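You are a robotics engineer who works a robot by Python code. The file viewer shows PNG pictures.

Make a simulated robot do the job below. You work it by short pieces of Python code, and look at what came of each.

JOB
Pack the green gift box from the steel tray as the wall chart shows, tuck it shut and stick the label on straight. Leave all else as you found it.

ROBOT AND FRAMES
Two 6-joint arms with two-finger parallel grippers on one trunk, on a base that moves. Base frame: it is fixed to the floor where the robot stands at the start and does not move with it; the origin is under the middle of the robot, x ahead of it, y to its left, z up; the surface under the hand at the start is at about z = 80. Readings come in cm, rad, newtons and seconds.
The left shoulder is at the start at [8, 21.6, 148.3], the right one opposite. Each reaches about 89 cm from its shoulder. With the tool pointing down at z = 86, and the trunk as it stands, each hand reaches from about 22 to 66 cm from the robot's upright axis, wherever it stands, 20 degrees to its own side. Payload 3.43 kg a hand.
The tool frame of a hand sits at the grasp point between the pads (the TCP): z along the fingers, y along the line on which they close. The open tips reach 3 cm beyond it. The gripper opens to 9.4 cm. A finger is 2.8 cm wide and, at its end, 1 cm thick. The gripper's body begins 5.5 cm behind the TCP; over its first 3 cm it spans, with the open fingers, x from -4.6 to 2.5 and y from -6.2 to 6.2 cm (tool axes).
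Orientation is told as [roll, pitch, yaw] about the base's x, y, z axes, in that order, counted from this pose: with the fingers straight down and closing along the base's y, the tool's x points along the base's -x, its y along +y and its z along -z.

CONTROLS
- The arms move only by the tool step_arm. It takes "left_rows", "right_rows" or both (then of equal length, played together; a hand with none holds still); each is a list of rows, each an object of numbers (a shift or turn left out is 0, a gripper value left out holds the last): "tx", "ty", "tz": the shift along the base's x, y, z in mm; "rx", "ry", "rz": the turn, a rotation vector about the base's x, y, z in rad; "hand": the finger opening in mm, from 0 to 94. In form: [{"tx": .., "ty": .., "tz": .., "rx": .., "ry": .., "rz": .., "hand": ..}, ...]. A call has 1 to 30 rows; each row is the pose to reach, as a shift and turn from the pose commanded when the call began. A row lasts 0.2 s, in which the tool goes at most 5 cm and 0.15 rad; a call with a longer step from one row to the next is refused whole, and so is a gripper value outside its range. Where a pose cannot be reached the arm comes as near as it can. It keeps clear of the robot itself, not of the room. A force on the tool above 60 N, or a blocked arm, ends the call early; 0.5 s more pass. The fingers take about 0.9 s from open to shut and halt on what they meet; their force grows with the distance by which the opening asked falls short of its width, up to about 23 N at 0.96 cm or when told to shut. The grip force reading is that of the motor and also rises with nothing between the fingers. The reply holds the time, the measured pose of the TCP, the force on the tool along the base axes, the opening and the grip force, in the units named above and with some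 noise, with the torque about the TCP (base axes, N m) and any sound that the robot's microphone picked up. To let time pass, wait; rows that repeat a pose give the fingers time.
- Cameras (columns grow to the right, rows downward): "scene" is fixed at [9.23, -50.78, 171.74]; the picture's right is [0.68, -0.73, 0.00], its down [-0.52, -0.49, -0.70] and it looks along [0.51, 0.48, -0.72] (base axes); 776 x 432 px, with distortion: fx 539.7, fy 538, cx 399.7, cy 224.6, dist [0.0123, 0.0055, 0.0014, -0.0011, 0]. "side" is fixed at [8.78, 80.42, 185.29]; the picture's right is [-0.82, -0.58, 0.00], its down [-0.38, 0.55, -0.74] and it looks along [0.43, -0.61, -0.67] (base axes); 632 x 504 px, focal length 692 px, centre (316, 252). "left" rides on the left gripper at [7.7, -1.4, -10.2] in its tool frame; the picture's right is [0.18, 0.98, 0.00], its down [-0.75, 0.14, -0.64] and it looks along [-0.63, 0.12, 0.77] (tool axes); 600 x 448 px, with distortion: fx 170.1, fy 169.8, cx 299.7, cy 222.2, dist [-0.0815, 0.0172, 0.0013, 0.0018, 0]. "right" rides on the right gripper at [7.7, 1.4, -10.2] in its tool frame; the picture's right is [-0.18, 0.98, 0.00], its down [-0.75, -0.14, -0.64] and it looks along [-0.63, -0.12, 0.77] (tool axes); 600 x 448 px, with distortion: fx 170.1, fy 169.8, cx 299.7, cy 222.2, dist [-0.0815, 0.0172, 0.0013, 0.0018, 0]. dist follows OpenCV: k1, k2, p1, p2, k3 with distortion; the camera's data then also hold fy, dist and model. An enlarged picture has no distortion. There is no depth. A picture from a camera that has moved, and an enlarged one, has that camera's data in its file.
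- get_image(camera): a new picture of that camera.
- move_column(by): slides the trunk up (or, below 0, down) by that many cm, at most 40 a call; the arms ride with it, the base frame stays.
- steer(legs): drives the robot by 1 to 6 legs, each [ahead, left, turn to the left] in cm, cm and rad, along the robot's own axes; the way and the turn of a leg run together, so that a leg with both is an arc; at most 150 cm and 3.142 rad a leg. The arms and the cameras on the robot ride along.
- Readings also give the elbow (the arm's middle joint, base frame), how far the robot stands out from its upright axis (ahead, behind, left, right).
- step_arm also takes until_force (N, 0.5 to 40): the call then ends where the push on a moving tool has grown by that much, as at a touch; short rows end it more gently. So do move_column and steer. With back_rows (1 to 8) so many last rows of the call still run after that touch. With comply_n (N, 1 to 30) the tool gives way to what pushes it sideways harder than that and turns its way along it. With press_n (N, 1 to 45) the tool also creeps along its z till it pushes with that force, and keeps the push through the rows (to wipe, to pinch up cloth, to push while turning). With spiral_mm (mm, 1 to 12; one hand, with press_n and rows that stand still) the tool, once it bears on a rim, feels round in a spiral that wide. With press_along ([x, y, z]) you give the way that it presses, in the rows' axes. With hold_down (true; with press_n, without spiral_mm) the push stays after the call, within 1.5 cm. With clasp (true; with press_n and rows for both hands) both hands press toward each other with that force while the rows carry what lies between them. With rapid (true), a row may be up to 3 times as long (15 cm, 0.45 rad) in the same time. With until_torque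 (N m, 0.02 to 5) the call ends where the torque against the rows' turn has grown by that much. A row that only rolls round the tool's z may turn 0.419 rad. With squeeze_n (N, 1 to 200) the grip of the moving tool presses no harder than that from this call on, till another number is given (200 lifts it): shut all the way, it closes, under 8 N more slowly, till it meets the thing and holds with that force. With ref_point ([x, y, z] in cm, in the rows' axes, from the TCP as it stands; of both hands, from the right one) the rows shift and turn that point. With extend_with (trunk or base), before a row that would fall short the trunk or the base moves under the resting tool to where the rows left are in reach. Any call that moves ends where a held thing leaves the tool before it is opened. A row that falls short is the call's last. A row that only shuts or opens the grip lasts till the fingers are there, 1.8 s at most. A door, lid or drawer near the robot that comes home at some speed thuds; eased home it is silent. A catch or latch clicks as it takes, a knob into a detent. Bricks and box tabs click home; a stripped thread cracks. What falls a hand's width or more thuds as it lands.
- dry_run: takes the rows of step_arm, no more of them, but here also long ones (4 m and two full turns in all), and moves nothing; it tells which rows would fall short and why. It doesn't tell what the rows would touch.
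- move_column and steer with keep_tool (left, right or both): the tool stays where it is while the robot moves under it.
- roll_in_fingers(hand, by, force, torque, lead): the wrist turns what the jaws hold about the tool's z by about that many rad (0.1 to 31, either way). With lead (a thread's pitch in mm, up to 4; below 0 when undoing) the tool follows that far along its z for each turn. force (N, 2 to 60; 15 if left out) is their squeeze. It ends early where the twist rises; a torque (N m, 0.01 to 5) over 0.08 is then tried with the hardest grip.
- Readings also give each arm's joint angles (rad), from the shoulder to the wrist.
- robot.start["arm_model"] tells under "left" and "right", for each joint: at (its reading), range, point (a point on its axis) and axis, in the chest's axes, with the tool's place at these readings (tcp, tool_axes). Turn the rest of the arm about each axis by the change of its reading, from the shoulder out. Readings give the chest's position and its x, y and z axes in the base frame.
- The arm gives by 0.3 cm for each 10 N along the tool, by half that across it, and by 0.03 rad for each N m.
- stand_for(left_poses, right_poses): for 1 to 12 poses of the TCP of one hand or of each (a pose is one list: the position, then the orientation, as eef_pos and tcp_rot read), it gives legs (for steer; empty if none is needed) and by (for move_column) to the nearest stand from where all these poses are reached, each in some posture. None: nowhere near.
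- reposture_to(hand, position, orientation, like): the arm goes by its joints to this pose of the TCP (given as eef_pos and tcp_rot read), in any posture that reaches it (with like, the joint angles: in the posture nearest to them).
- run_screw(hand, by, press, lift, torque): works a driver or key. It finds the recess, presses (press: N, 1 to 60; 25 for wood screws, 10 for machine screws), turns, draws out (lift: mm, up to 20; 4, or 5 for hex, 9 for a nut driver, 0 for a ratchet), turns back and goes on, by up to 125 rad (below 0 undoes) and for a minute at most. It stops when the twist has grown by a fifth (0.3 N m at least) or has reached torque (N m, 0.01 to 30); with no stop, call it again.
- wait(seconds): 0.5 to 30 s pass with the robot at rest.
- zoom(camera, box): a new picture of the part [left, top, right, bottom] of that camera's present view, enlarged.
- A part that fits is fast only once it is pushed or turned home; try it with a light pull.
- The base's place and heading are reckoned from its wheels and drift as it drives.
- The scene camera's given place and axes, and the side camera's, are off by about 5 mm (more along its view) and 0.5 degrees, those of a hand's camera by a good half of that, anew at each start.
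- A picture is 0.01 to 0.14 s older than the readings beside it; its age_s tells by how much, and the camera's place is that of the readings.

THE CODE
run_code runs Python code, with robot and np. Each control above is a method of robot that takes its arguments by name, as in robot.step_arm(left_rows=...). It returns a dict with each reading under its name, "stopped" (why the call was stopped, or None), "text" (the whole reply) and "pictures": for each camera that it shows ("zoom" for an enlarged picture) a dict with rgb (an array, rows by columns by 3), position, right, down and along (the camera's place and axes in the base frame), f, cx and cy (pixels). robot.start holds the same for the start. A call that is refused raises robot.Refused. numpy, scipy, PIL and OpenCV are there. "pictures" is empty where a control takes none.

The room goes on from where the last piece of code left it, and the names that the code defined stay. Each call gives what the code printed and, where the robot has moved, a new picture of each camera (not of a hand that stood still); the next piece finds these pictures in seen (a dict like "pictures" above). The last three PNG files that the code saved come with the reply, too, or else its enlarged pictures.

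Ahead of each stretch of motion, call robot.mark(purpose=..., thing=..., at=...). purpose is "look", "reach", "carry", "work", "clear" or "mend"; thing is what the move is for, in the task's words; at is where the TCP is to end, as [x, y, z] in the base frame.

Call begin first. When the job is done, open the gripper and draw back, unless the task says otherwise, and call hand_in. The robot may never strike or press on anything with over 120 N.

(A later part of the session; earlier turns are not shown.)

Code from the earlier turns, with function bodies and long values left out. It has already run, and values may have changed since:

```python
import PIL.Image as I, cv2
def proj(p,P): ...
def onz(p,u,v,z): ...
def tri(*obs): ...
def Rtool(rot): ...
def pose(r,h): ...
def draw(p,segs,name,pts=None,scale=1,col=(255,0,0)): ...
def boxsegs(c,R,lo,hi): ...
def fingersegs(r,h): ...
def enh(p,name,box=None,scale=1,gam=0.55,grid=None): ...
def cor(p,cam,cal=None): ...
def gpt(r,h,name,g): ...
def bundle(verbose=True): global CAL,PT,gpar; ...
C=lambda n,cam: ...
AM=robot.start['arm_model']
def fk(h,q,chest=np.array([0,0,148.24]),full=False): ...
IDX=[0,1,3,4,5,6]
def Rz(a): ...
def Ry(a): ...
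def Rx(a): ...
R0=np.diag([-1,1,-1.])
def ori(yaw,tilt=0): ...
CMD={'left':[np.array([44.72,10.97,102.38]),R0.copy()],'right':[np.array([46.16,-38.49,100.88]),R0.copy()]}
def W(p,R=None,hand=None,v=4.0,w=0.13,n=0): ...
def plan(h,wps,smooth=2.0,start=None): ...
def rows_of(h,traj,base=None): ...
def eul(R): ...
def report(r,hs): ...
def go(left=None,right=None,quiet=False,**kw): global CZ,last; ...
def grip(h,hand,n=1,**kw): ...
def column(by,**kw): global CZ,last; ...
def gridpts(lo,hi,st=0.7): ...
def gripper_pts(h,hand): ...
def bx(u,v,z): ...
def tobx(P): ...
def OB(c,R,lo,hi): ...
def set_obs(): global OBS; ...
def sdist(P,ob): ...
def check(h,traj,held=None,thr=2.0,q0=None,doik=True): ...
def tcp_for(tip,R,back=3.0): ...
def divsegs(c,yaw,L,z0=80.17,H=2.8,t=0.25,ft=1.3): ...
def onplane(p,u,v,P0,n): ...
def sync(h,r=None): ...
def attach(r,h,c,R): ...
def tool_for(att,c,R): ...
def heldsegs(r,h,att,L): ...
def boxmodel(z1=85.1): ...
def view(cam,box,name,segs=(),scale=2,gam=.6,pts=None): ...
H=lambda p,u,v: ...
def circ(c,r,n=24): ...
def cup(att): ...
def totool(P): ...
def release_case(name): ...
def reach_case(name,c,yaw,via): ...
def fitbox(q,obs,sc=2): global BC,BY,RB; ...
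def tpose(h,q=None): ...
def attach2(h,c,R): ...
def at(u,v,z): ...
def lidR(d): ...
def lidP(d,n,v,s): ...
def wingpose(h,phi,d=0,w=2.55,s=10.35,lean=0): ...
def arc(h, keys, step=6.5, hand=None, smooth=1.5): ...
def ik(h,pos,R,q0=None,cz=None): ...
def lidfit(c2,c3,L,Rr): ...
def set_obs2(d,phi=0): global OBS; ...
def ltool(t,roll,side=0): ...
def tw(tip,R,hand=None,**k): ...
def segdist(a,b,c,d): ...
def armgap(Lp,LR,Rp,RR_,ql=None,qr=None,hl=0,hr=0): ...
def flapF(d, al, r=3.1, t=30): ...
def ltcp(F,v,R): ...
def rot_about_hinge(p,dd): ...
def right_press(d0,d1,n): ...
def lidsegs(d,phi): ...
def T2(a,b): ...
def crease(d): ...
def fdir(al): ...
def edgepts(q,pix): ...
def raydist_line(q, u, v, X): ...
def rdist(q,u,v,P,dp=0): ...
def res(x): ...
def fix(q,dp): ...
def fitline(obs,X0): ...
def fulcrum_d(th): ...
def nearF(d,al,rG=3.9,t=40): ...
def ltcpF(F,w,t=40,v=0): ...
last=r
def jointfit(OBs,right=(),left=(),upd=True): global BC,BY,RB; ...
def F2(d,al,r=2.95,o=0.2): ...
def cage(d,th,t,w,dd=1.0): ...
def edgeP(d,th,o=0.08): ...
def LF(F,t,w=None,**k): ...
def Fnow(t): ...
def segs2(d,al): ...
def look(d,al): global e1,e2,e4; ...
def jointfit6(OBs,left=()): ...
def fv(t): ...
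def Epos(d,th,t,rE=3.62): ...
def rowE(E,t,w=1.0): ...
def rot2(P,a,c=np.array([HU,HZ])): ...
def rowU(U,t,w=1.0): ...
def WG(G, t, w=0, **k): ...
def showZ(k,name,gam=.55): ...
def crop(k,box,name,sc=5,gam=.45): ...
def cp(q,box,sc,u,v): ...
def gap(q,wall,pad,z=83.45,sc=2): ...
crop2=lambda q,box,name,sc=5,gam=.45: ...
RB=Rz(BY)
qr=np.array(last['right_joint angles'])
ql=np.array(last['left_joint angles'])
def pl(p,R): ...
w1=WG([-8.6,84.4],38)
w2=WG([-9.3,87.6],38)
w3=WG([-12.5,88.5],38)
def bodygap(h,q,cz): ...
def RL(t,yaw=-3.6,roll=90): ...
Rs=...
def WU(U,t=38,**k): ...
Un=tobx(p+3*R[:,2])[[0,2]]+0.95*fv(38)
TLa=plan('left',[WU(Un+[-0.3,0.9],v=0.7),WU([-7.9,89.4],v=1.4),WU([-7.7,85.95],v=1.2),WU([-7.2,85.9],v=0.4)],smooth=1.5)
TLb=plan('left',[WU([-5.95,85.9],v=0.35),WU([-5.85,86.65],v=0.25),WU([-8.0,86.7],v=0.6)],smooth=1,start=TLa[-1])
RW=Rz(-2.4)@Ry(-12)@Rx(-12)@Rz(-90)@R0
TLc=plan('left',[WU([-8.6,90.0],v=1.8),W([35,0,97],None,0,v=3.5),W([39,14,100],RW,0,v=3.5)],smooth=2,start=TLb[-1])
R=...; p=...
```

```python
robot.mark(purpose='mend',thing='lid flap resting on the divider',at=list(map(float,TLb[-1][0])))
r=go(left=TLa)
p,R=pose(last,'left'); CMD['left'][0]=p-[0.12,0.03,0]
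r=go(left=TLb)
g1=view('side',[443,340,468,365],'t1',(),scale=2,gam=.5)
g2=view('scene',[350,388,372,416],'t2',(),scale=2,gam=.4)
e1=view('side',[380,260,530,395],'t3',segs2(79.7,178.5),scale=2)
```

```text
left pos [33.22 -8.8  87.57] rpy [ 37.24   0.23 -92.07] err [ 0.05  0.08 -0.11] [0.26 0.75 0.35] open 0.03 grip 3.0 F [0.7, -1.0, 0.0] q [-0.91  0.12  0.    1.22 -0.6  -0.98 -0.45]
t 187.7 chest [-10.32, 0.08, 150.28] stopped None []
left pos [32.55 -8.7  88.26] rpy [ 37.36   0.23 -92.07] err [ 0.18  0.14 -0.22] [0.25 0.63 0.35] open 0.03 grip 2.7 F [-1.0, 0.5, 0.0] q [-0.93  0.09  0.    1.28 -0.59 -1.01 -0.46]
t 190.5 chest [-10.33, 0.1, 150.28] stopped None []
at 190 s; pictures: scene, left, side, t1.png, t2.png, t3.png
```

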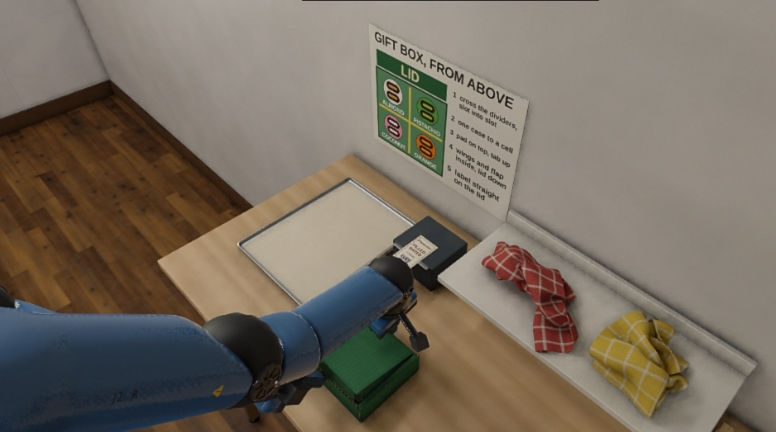

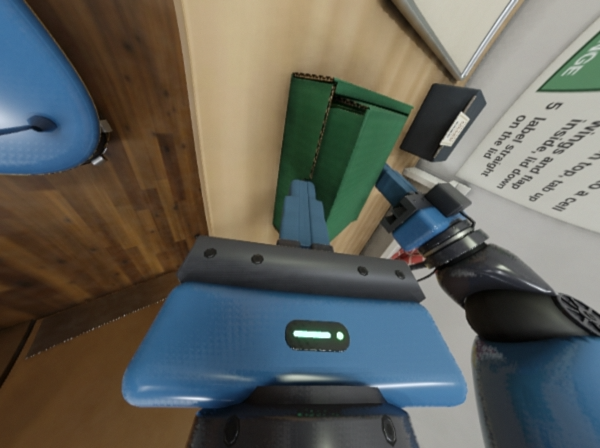

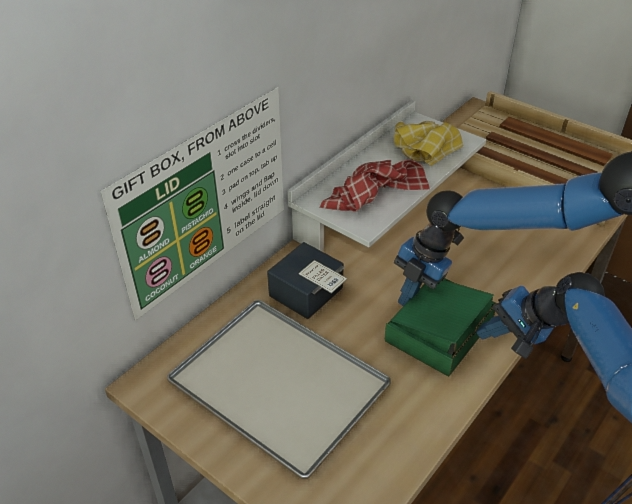

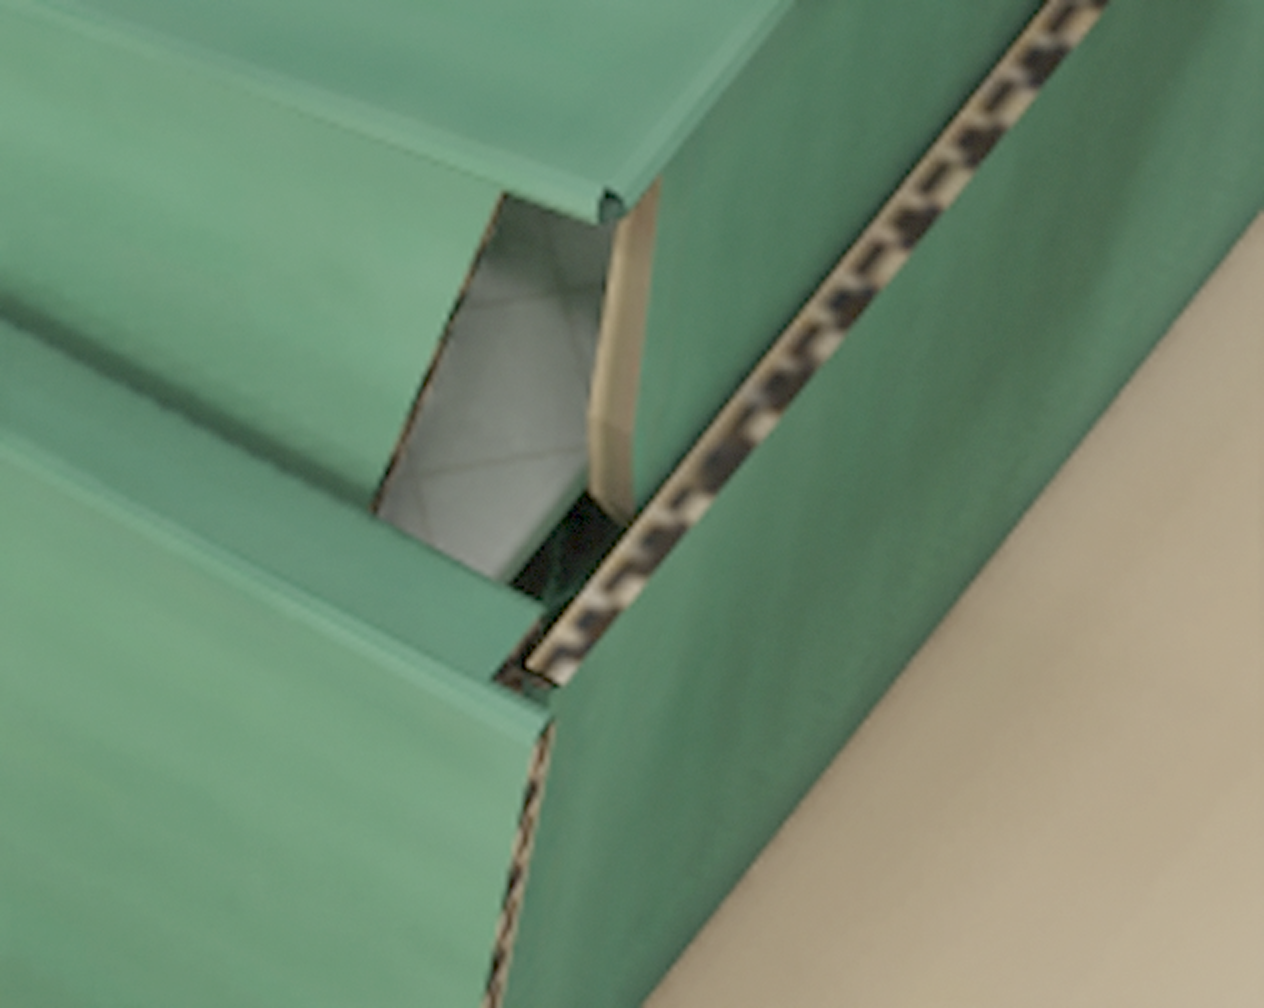

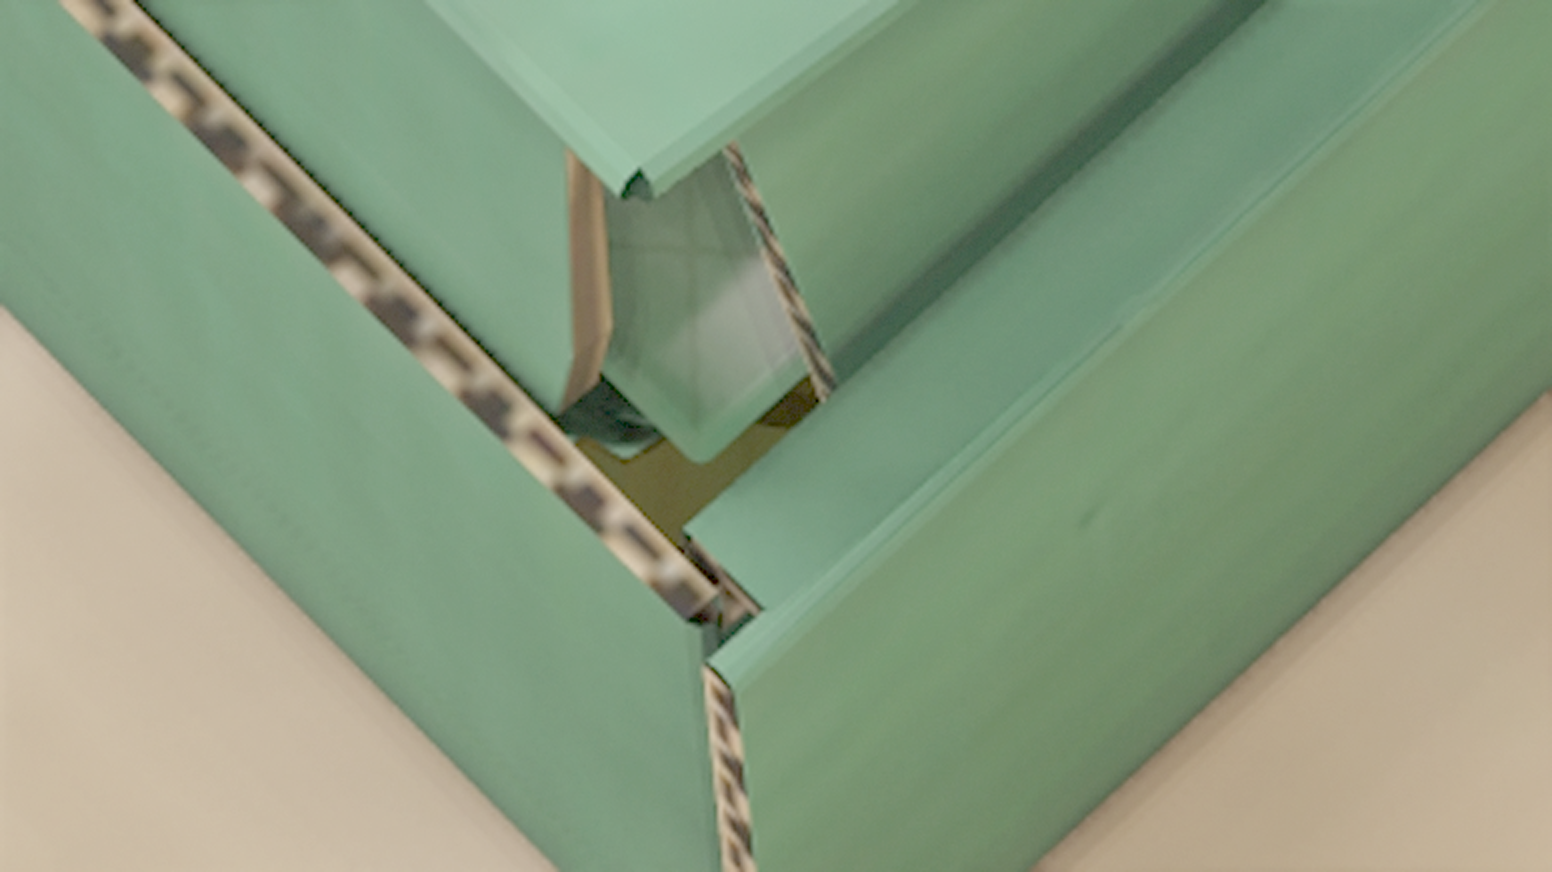

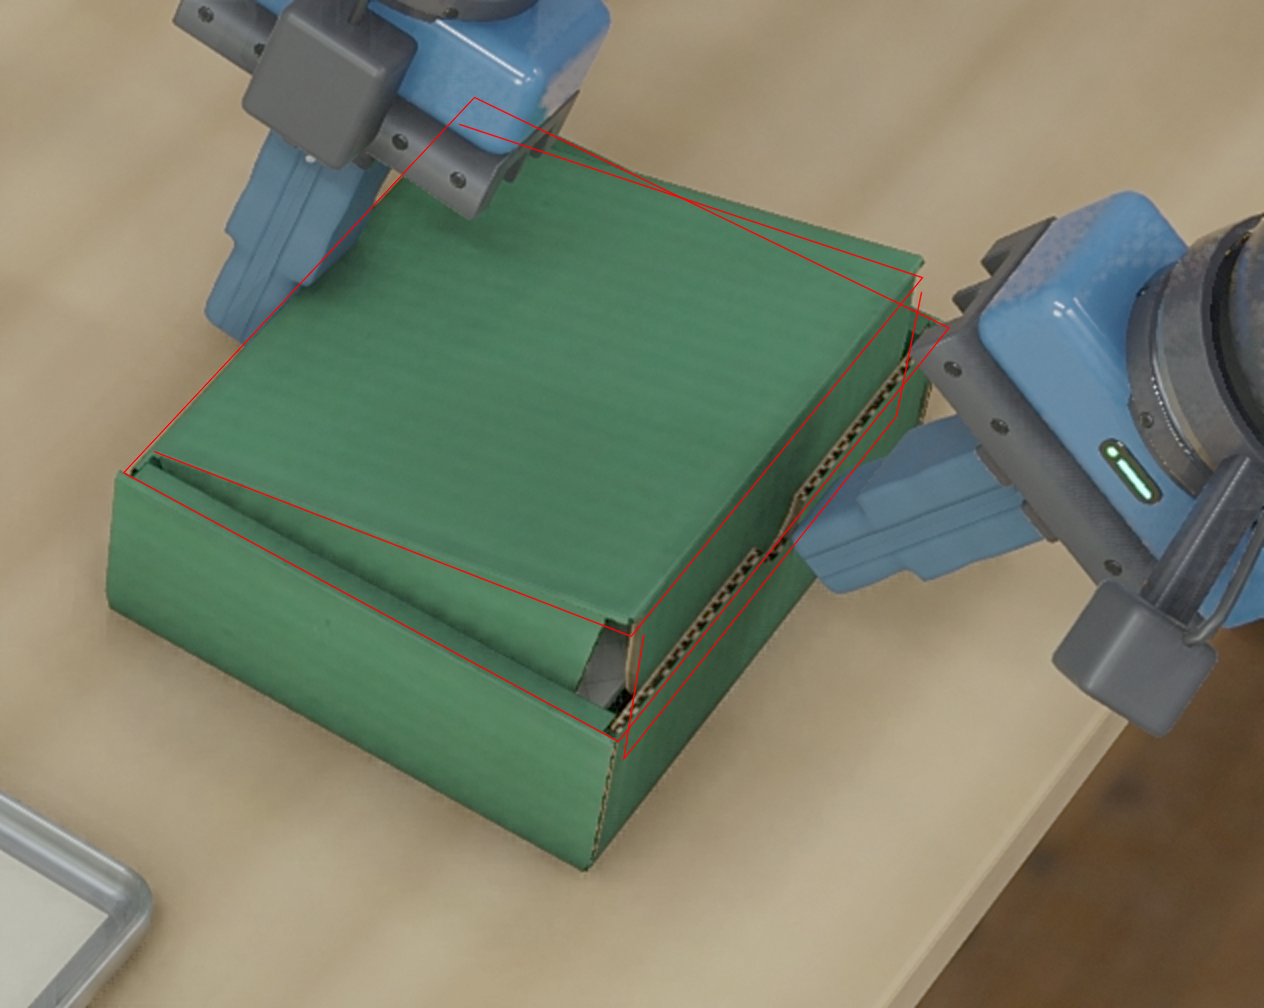

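```python
RW=Rz(-2.4)@Ry(-26)@Rx(-12)@Rz(-90)@R0; pW=np.array([38,13,95.])
ql=np.array(last['left_joint angles']); qr=np.array(last['right_joint angles'])
print(ik('left',pW,RW,ql,134),ik('left',pW,RW,ql,150))
TLc=plan('left',[WU([-8.8,90.0],v=1.8),W([33.5,0,94.5],None,0,v=3.5),W(pW,RW,0,v=3.5)],smooth=2)
Rs=RB@Ry(-12)@Rx(12)@Rz(90)@R0
TR=plan('right',[tw(bx(10.0,0.35,83.5),Rs,0,v=0.4)],smooth=2)
set_obs2(77,100); check('left',TLc,thr=1.5); check('right',TR,thr=0.5)
dr=robot.dry_run(left_rows=rows_of('left',TLc),right_rows=rows_of('right',TR+[TR[-1]]*(len(TLc)-len(TR))))['text']; print(dr)
if 'every row' in dr:
    robot.mark(purpose='clear',thing='gift box',at=list(map(float,pW)))
    r=go(left=TLc,right=TR)
    robot.mark(purpose='mend',thing='trunk lower, to reach behind the gift box and the label',at=list(map(float,TR[-1][0])))
    r=column(-16,keep_tool='both')
```

```text
(array([-0.13,  0.01,  0.  ,  2.18,  0.17, -1.71, -1.47]), np.float64(4.573450382687822e-14)) (array([-0.13, -0.1 ,  0.  ,  1.77,  0.18, -1.21, -1.56]), np.float64(3.0217097186606494e-14))
11 rows; close: {('fing', 'flap'): (np.float64(1.32), 0)} ik 0.0 maxdq 0.21 [-0.13 -0.1   0.    1.76  0.18 -1.2  -1.56]
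7 rows; close: {('fing', 'lid'): (np.float64(-0.15), 0), ('fing', 'wallB'): (np.float64(-0.15), 0)} ik 0.0 maxdq 0.02 [-0.14  0.6   0.    0.55  0.21 -0.91 -1.52]
every row is in reach
left pos [38.22 13.15 94.95] rpy [ 25.44 -10.66 -97.63] err [ 0.22  0.15 -0.05] [ 0.25  1.02 -0.11] open 0.03 grip 2.2 F [0.4, -0.1, -0.4] q [-0.12 -0.09  0.    1.75  0.18 -1.22 -1.56]
right pos [ 52.58 -10.09  86.37] rpy [-12.49 -11.52  90.24] err [ 0.26 -0.03 -0.  ] [-0.22 -0.23  0.08] open 0.0 grip 4.4 F [-0.1, -1.3, 0.1] q [-0.15  0.61  0.    0.53  0.21 -0.9  -1.51]
t 193.0 chest [-10.29, 0.11, 150.28] stopped None []
left pos [38.22 13.14 94.94] rpy [ 25.44 -10.6  -97.52] err [ 0.22  0.14 -0.06] [0.31 1.01 0.01] open 0.03 grip 2.9 F [-1.0, 0.2, 0.1] q [-0.12  0.01  0.    2.16  0.17 -1.72 -1.47]
right pos [ 52.58 -10.11  86.4 ] rpy [-12.49 -11.52  90.24] err [ 0.26 -0.05  0.03] [-0.22 -0.23  0.08] open 0.0 grip 4.8 F [0.9, 0.6, -0.9] q [-0.15  0.45  0.    1.31  0.16 -1.52 -1.39]
t 195.8 chest [-10.26, 0.07, 134.4] stopped None []
at 196 s; pictures: scene, right, left, side
```

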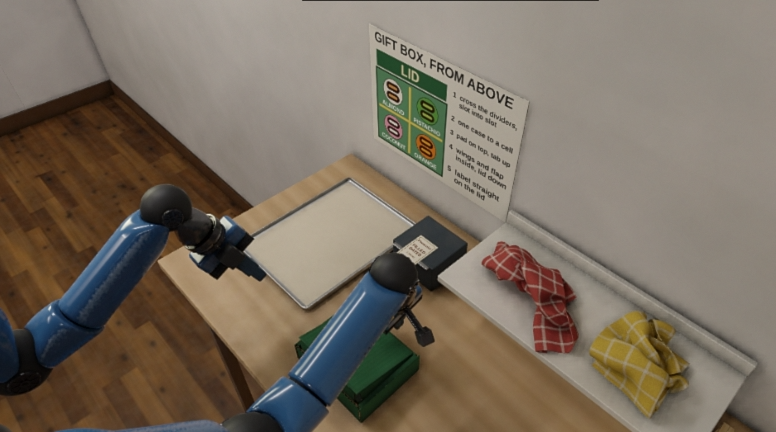

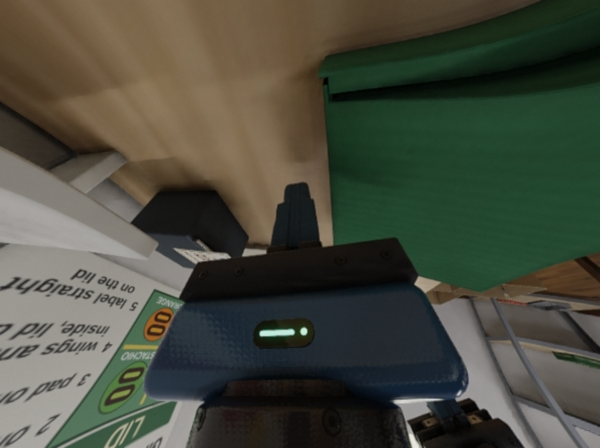

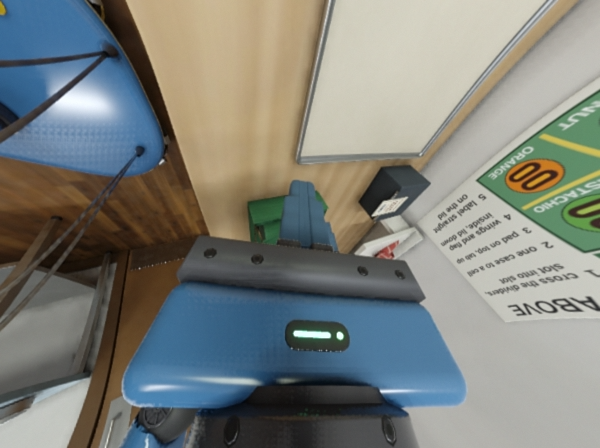

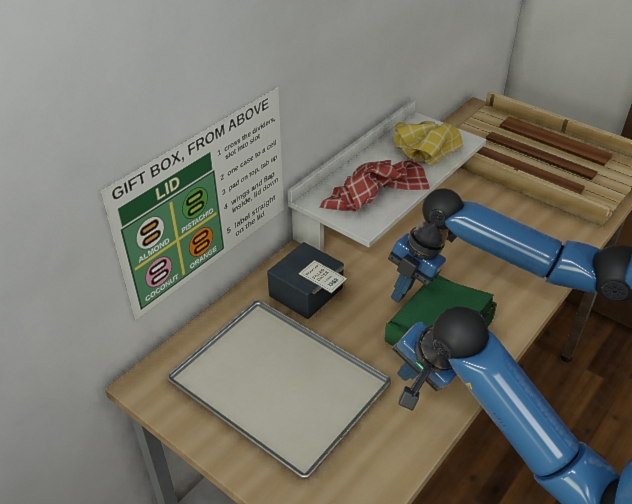

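```python
print([k for k in OBS])
TR=plan('right',[tw(bx(12.3,0.35,83.5),Rs,0,v=0.9)],smooth=1)
check('right',TR,thr=3)
pe=tcp_for(bx(4.7,0.35,83.5),Rs)
print(robot.dry_run(right_rows=rows_of('right',TR+[(pe,Rs,0)]))['text'])
robot.mark(purpose='mend',thing='gift box, jog so the dividers slide off the front wall',at=list(map(float,pe)))
r=go(right=TR)
r=go(right=[(pe,Rs,0)]*2,rapid=True)
print(r['text'][-200:])
g2=view('scene',[320,375,420,432],'t2',(),scale=2,gam=.4)
e1=view('side',[380,260,530,395],'t3',(),scale=2)
```

```text
['wallL', 'wallR', 'wallF', 'disp', 'shelf', 'table', 'lid', 'flap', 'wallB', 'wingL', 'wingL2', 'wingR', 'wingR2']
4 rows; close: {('fing', 'table'): (np.float64(2.84), 3), ('fing', 'lid'): (np.float64(1.19), 0), ('fing', 'wallB'): (np.float64(1.14), 0), ('body', 'shelf'): (np.float64(1.36), 3)} ik 0.0 maxdq 0.04 [-0.14  0.52  0.    1.21  0.17 -1.48 -1.41]
every row is in reach
right pos [ 54.94 -10.09  86.27] rpy [-12.49 -11.52  90.24] err [ 0.32  0.07 -0.1 ] [-0.22 -0.23  0.08] open 0.0 grip 3.7 F [-0.1, 0.0, -0.1] q [-0.14  0.53  0.    1.19  0.17 -1.47 -1.41]
t 197.0 chest [-10.27, 0.06, 134.4] stopped None []
right pos [47.31 -9.75 86.24] rpy [-12.49 -11.52  90.24] err [ 0.29  0.09 -0.13] [-0.22 -0.23  0.08] open 0.0 grip 4.7 F [-0.5, 0.5, 0.9] q [-0.17  0.3   0.    1.54  0.16 -1.59 -1.36]
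t 198.7 chest [-10.24, 0.07, 134.4] stopped None []
16.5]
robot x, y, heading: [-10.42, 0.31, -0.0]
stands out: [61.1, 37.6, 30.5, 30.4]
chest position: [-10.24, 0.07, 134.4]
chest axes: [[1.0, 0.0004, -0.0005], [-0.0004, 1.0, 0.0], [0.0005, 0.0, 1.0]]
at 199 s; pictures: scene, right, side, t2.png, t3.png
```

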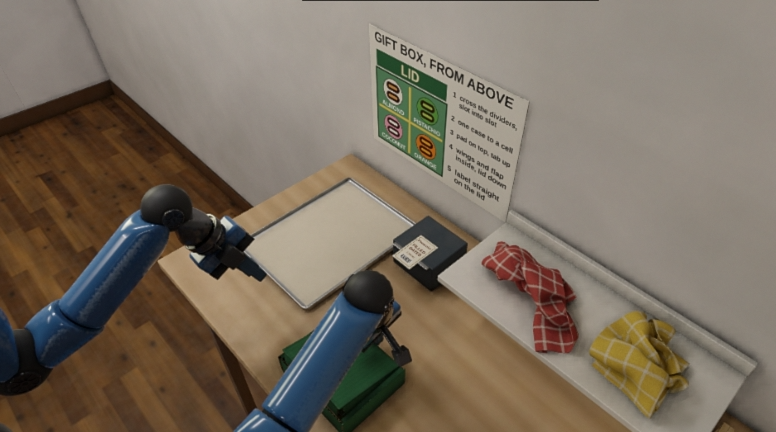

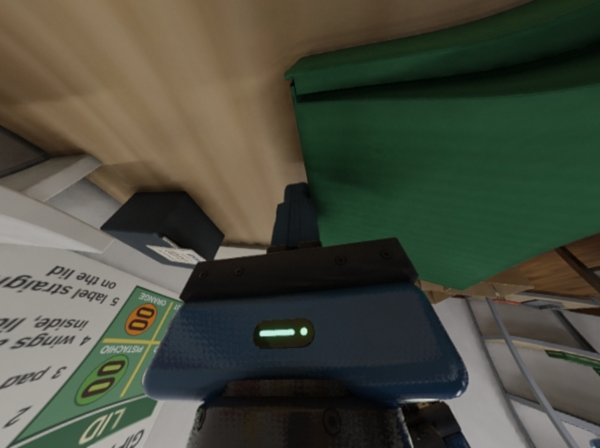

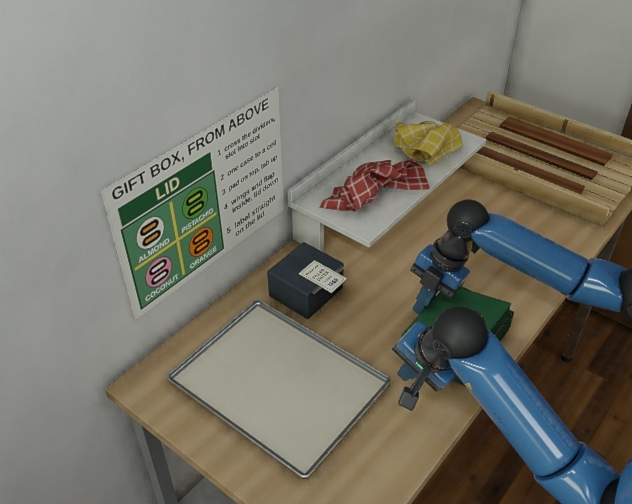

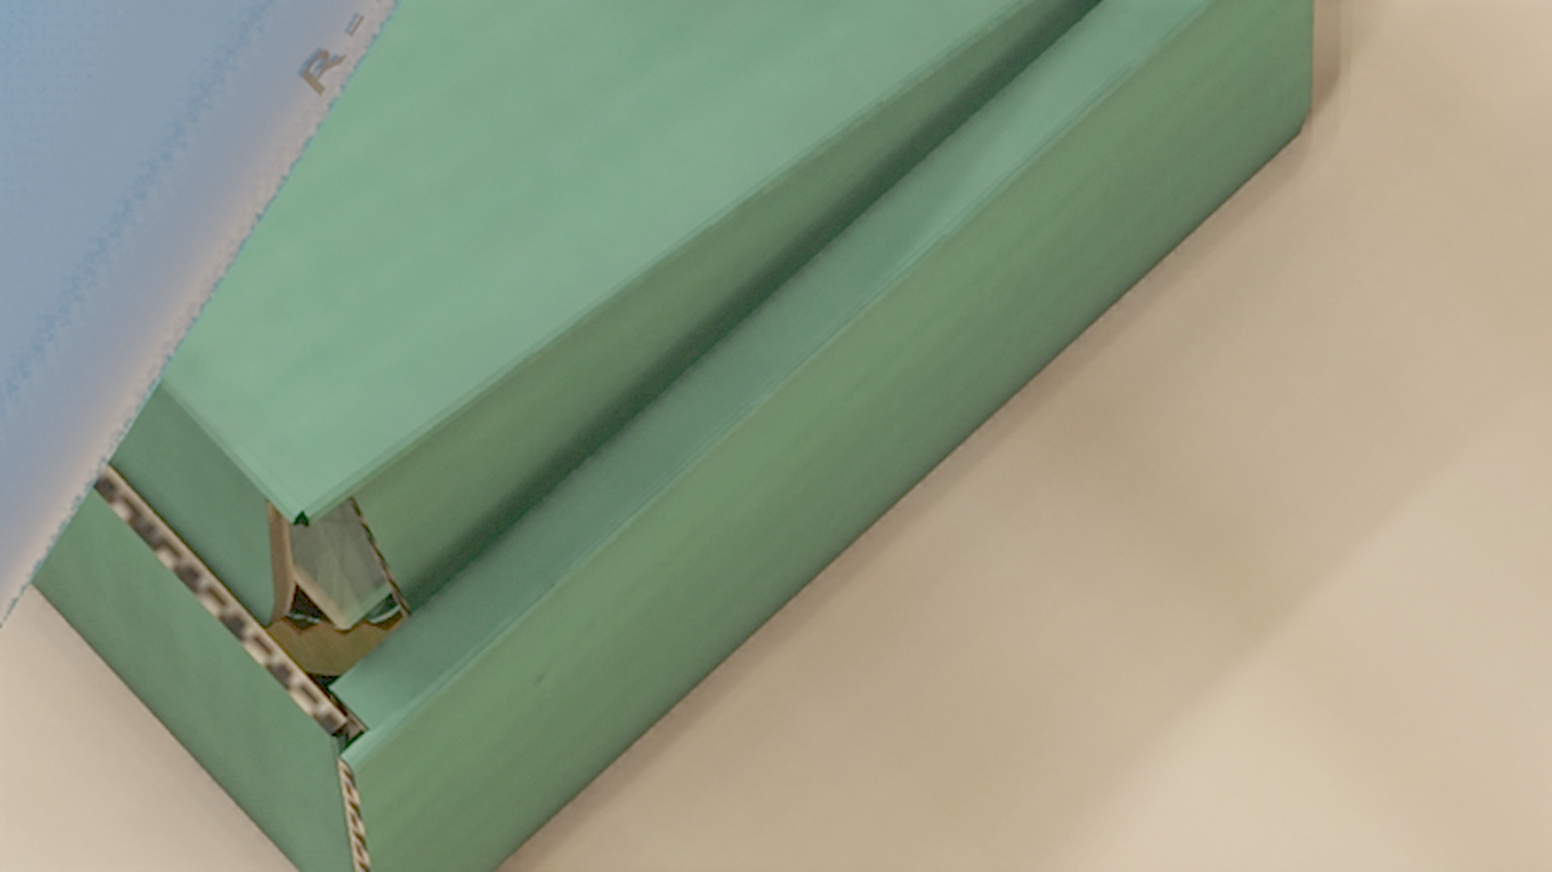

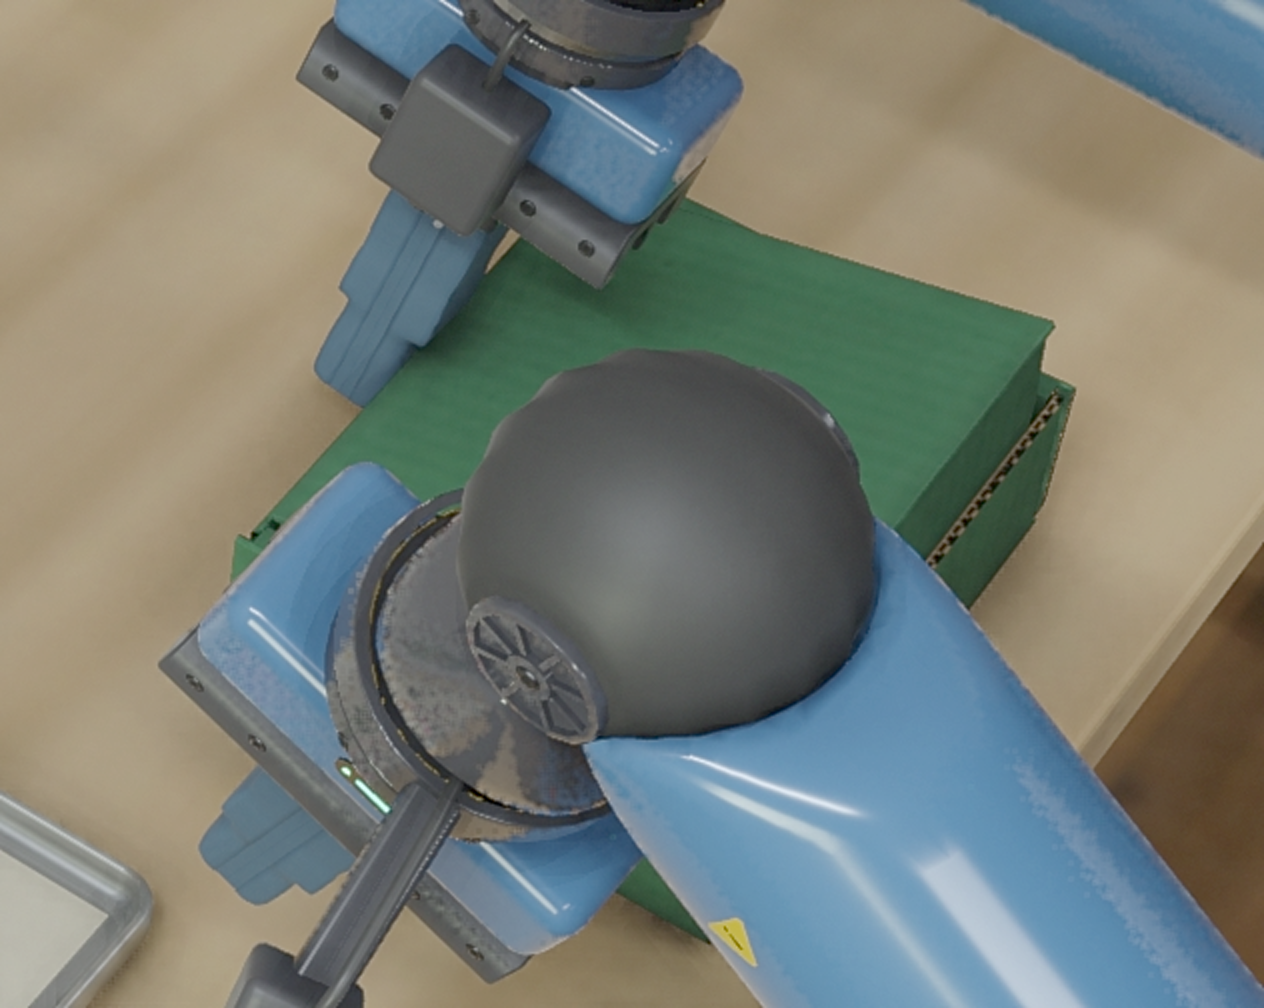

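```python
A=onz(*H(g2,330,690),85.15); print('pad corner gap',(onz(*H(g2,345,630),83.1)-A)@RB)
e4=view('scene',[265,310,425,432],'t1',(),scale=2,gam=.5)
e3=view('right',[230,30,530,290],'t2',(),scale=2,gam=.5)
```

```text
pad corner gap [ 1.07  1.24 -2.05]
at 199 s; pictures: t1.png, t2.png
```

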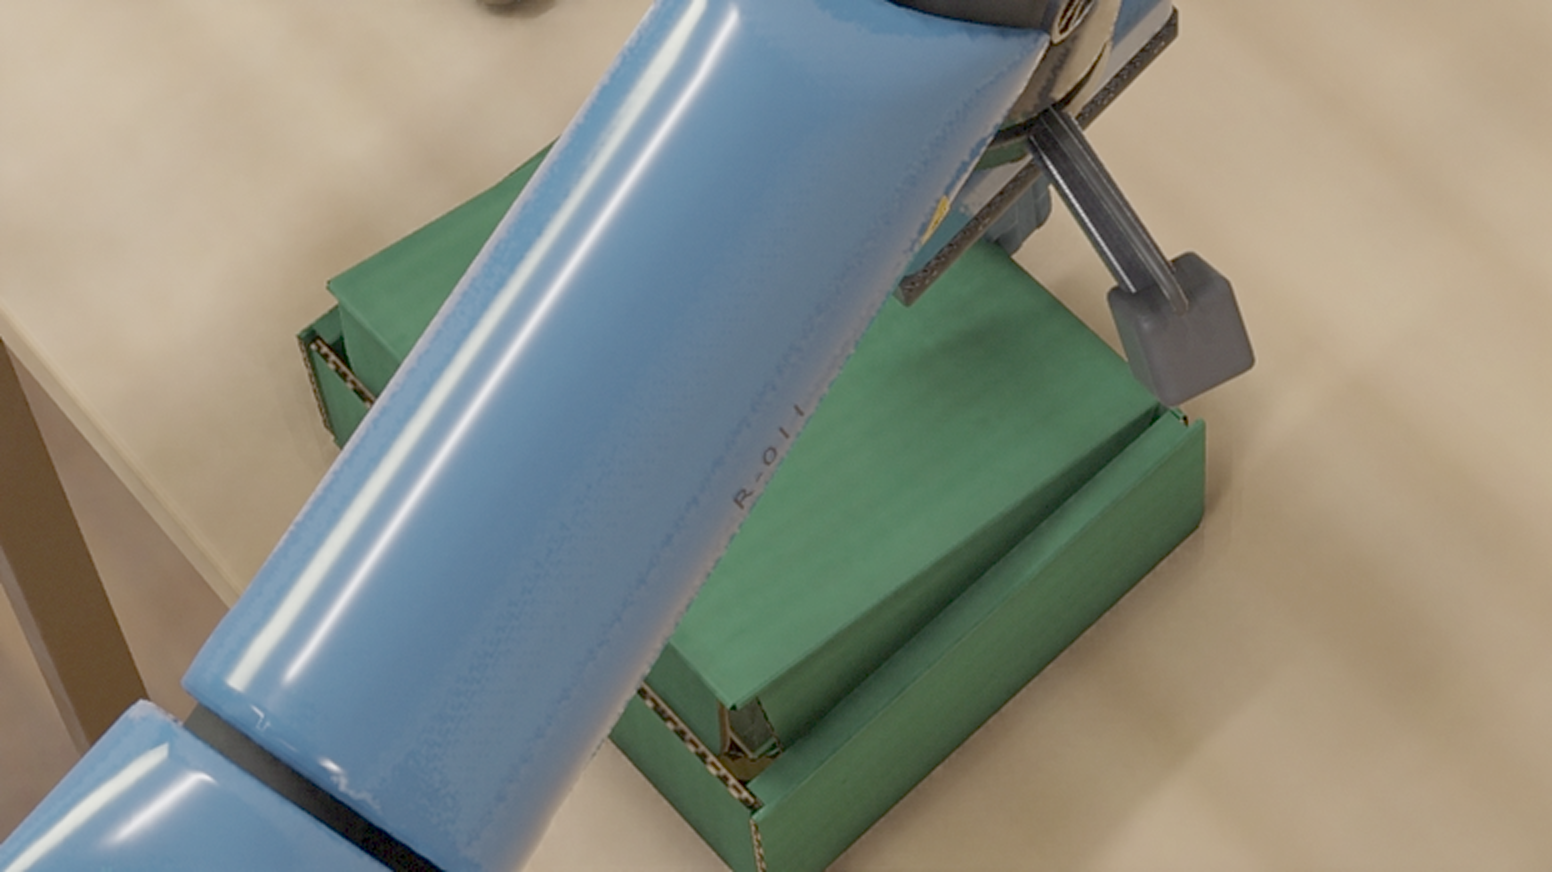

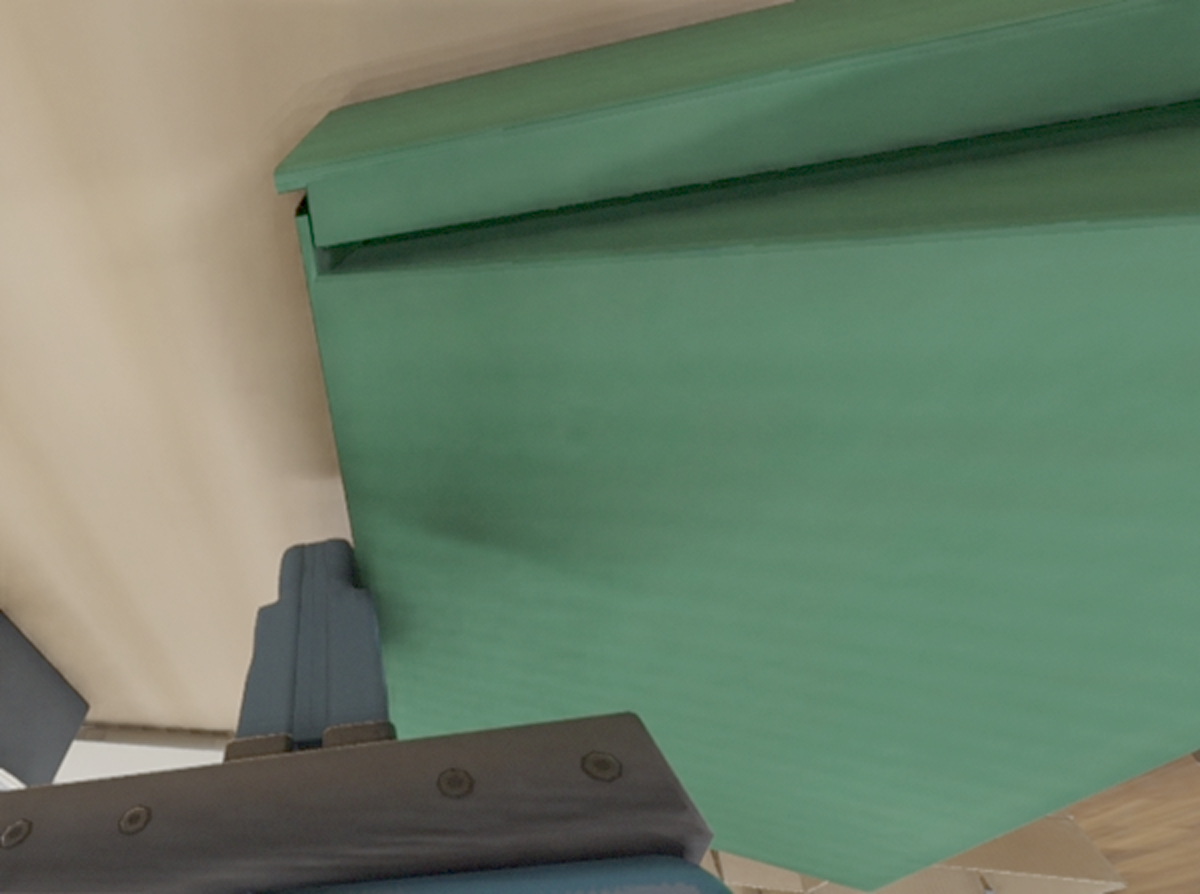

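```python
gp=view('scene',[350,388,372,416],'t3',(),scale=2,gam=.4)   # same geometry as the earlier close-up
gn=view('scene',[325,402,355,428],'t1',(),scale=2,gam=.4)
O=onz(*H(gp,686,528),85.15)
print('before: pad',(onz(*H(gp,702,463),83.1)-O)@RB,'rim',[((onz(*H(gp,u,v),82.2)-O)@RB)[:2] for u,v in((575,440),(627,458),(665,440),(760,420),(800,425))])
O=onz(*H(g2,332,688),85.15)
print('after: pad',(onz(*H(g2,345,630),83.1)-O)@RB,'rim',[((onz(*H(g2,u,v),82.2)-O)@RB)[:2] for u,v in((270,615),(305,628),(345,630),(385,622),(405,612))])
x=jointfit([(e4,299,335,(-1,1,1)),(e4,753,817,(-1,-1,1)),(e4,1203,421,(1,-1,1)),(e4,1201,524,(1,-1,0)),(e1,236,538,(1,1,1)),(e1,1075,390,(-1,-1,1)),(e3,275,175,(1,-1,1)),(e3,329,112,(1,-1,0))],right=[e3])
I.open('t1.png').save('t1.png')
```

```text
before: pad [ 0.91  1.05 -2.05] rim [array([0.76, 2.03]), array([0.9 , 1.74]), array([1.12, 1.67]), array([1.58, 1.38]), array([1.72, 1.19])]
after: pad [ 1.04  1.23 -2.05] rim [array([0.79, 2.33]), array([0.97, 1.94]), array([1.27, 1.6 ]), array([1.65, 1.36]), array([1.89, 1.29])]
box [39.36 -9.14 -2.82] right bias [ 0.12 -0.18  0.06] left bias [0. 0. 0.]
[0.04 0.05 0.05 0.05 0.06 0.09 0.09 0.08]
at 199 s; pictures: t3.png, t1.png
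```

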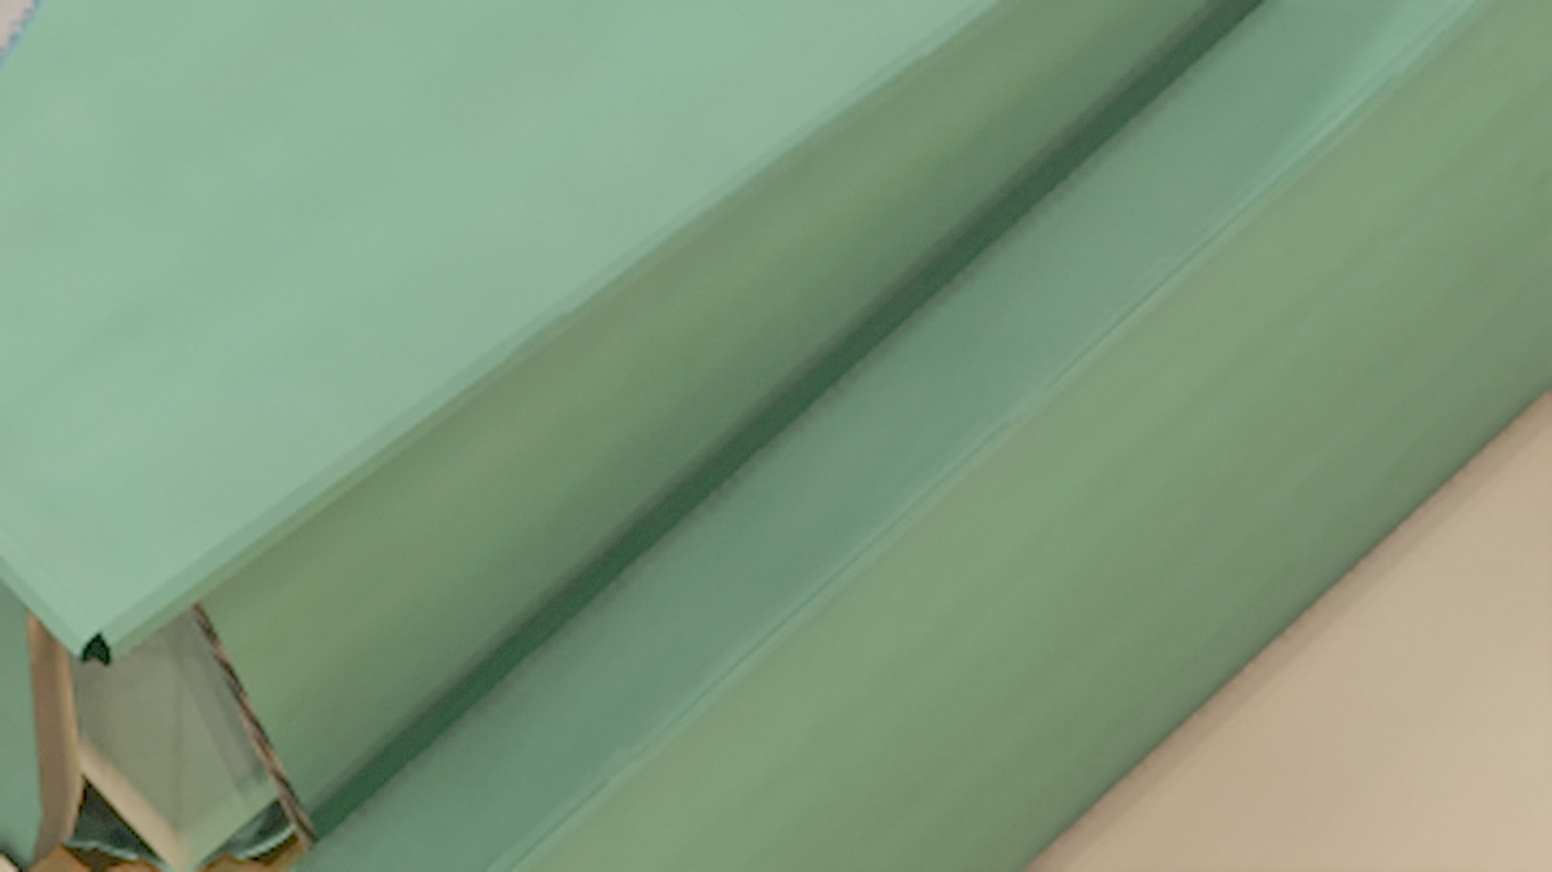

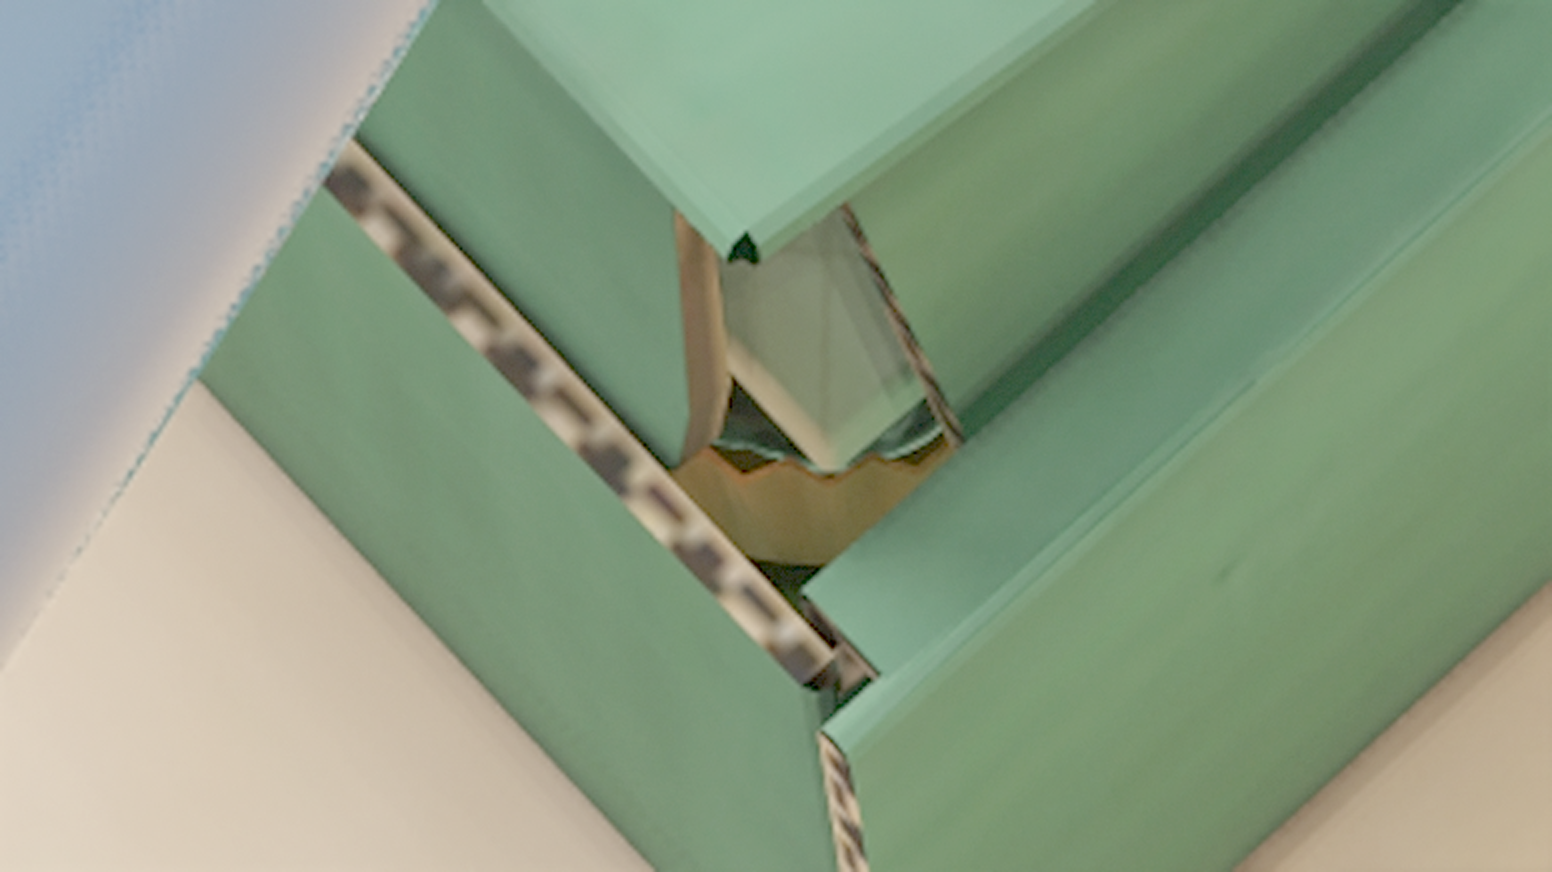

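```python
O=onz(*H(gn,802,592),85.15); Wl=onz(*H(gn,700,500),85.15)
print('after: pad',(onz(*H(gn,832,470),83.1)-O)@RB,'gap',((onz(*H(gn,832,470),83.1)-Wl)@RB)[0],'rim valleys',[((onz(*H(gn,u,v),82.2)-O)@RB)[:2] for u,v in((748,473),(829,478),(905,462))],'base',((onz(*H(gn,790,565),80.3)-O)@RB)[:2])
O=onz(*H(gp,686,528),85.15); Wl=onz(*H(gp,600,467),85.15)
print('before: gap',((onz(*H(gp,702,463),83.1)-Wl)@RB)[0],'valleys',[((onz(*H(gp,u,v),82.2)-O)@RB)[:2] for u,v in((627,458),(790,427))],'deepest seen floor pt',((onz(*H(gp,680,545),80.3)-O)@RB)[:2])
```

```text
after: pad [ 1.07  1.25 -2.05] gap 1.1257717213103011 rim valleys [array([0.95, 1.93]), array([1.25, 1.59]), array([1.61, 1.37])] base [1.24 2.14]
before: gap 1.0088701495536556 valleys [array([0.89, 1.74]), array([1.67, 1.24])] deepest seen floor pt [1.3  1.91]
at 199 s; pictures: none, as the robot has not moved
```

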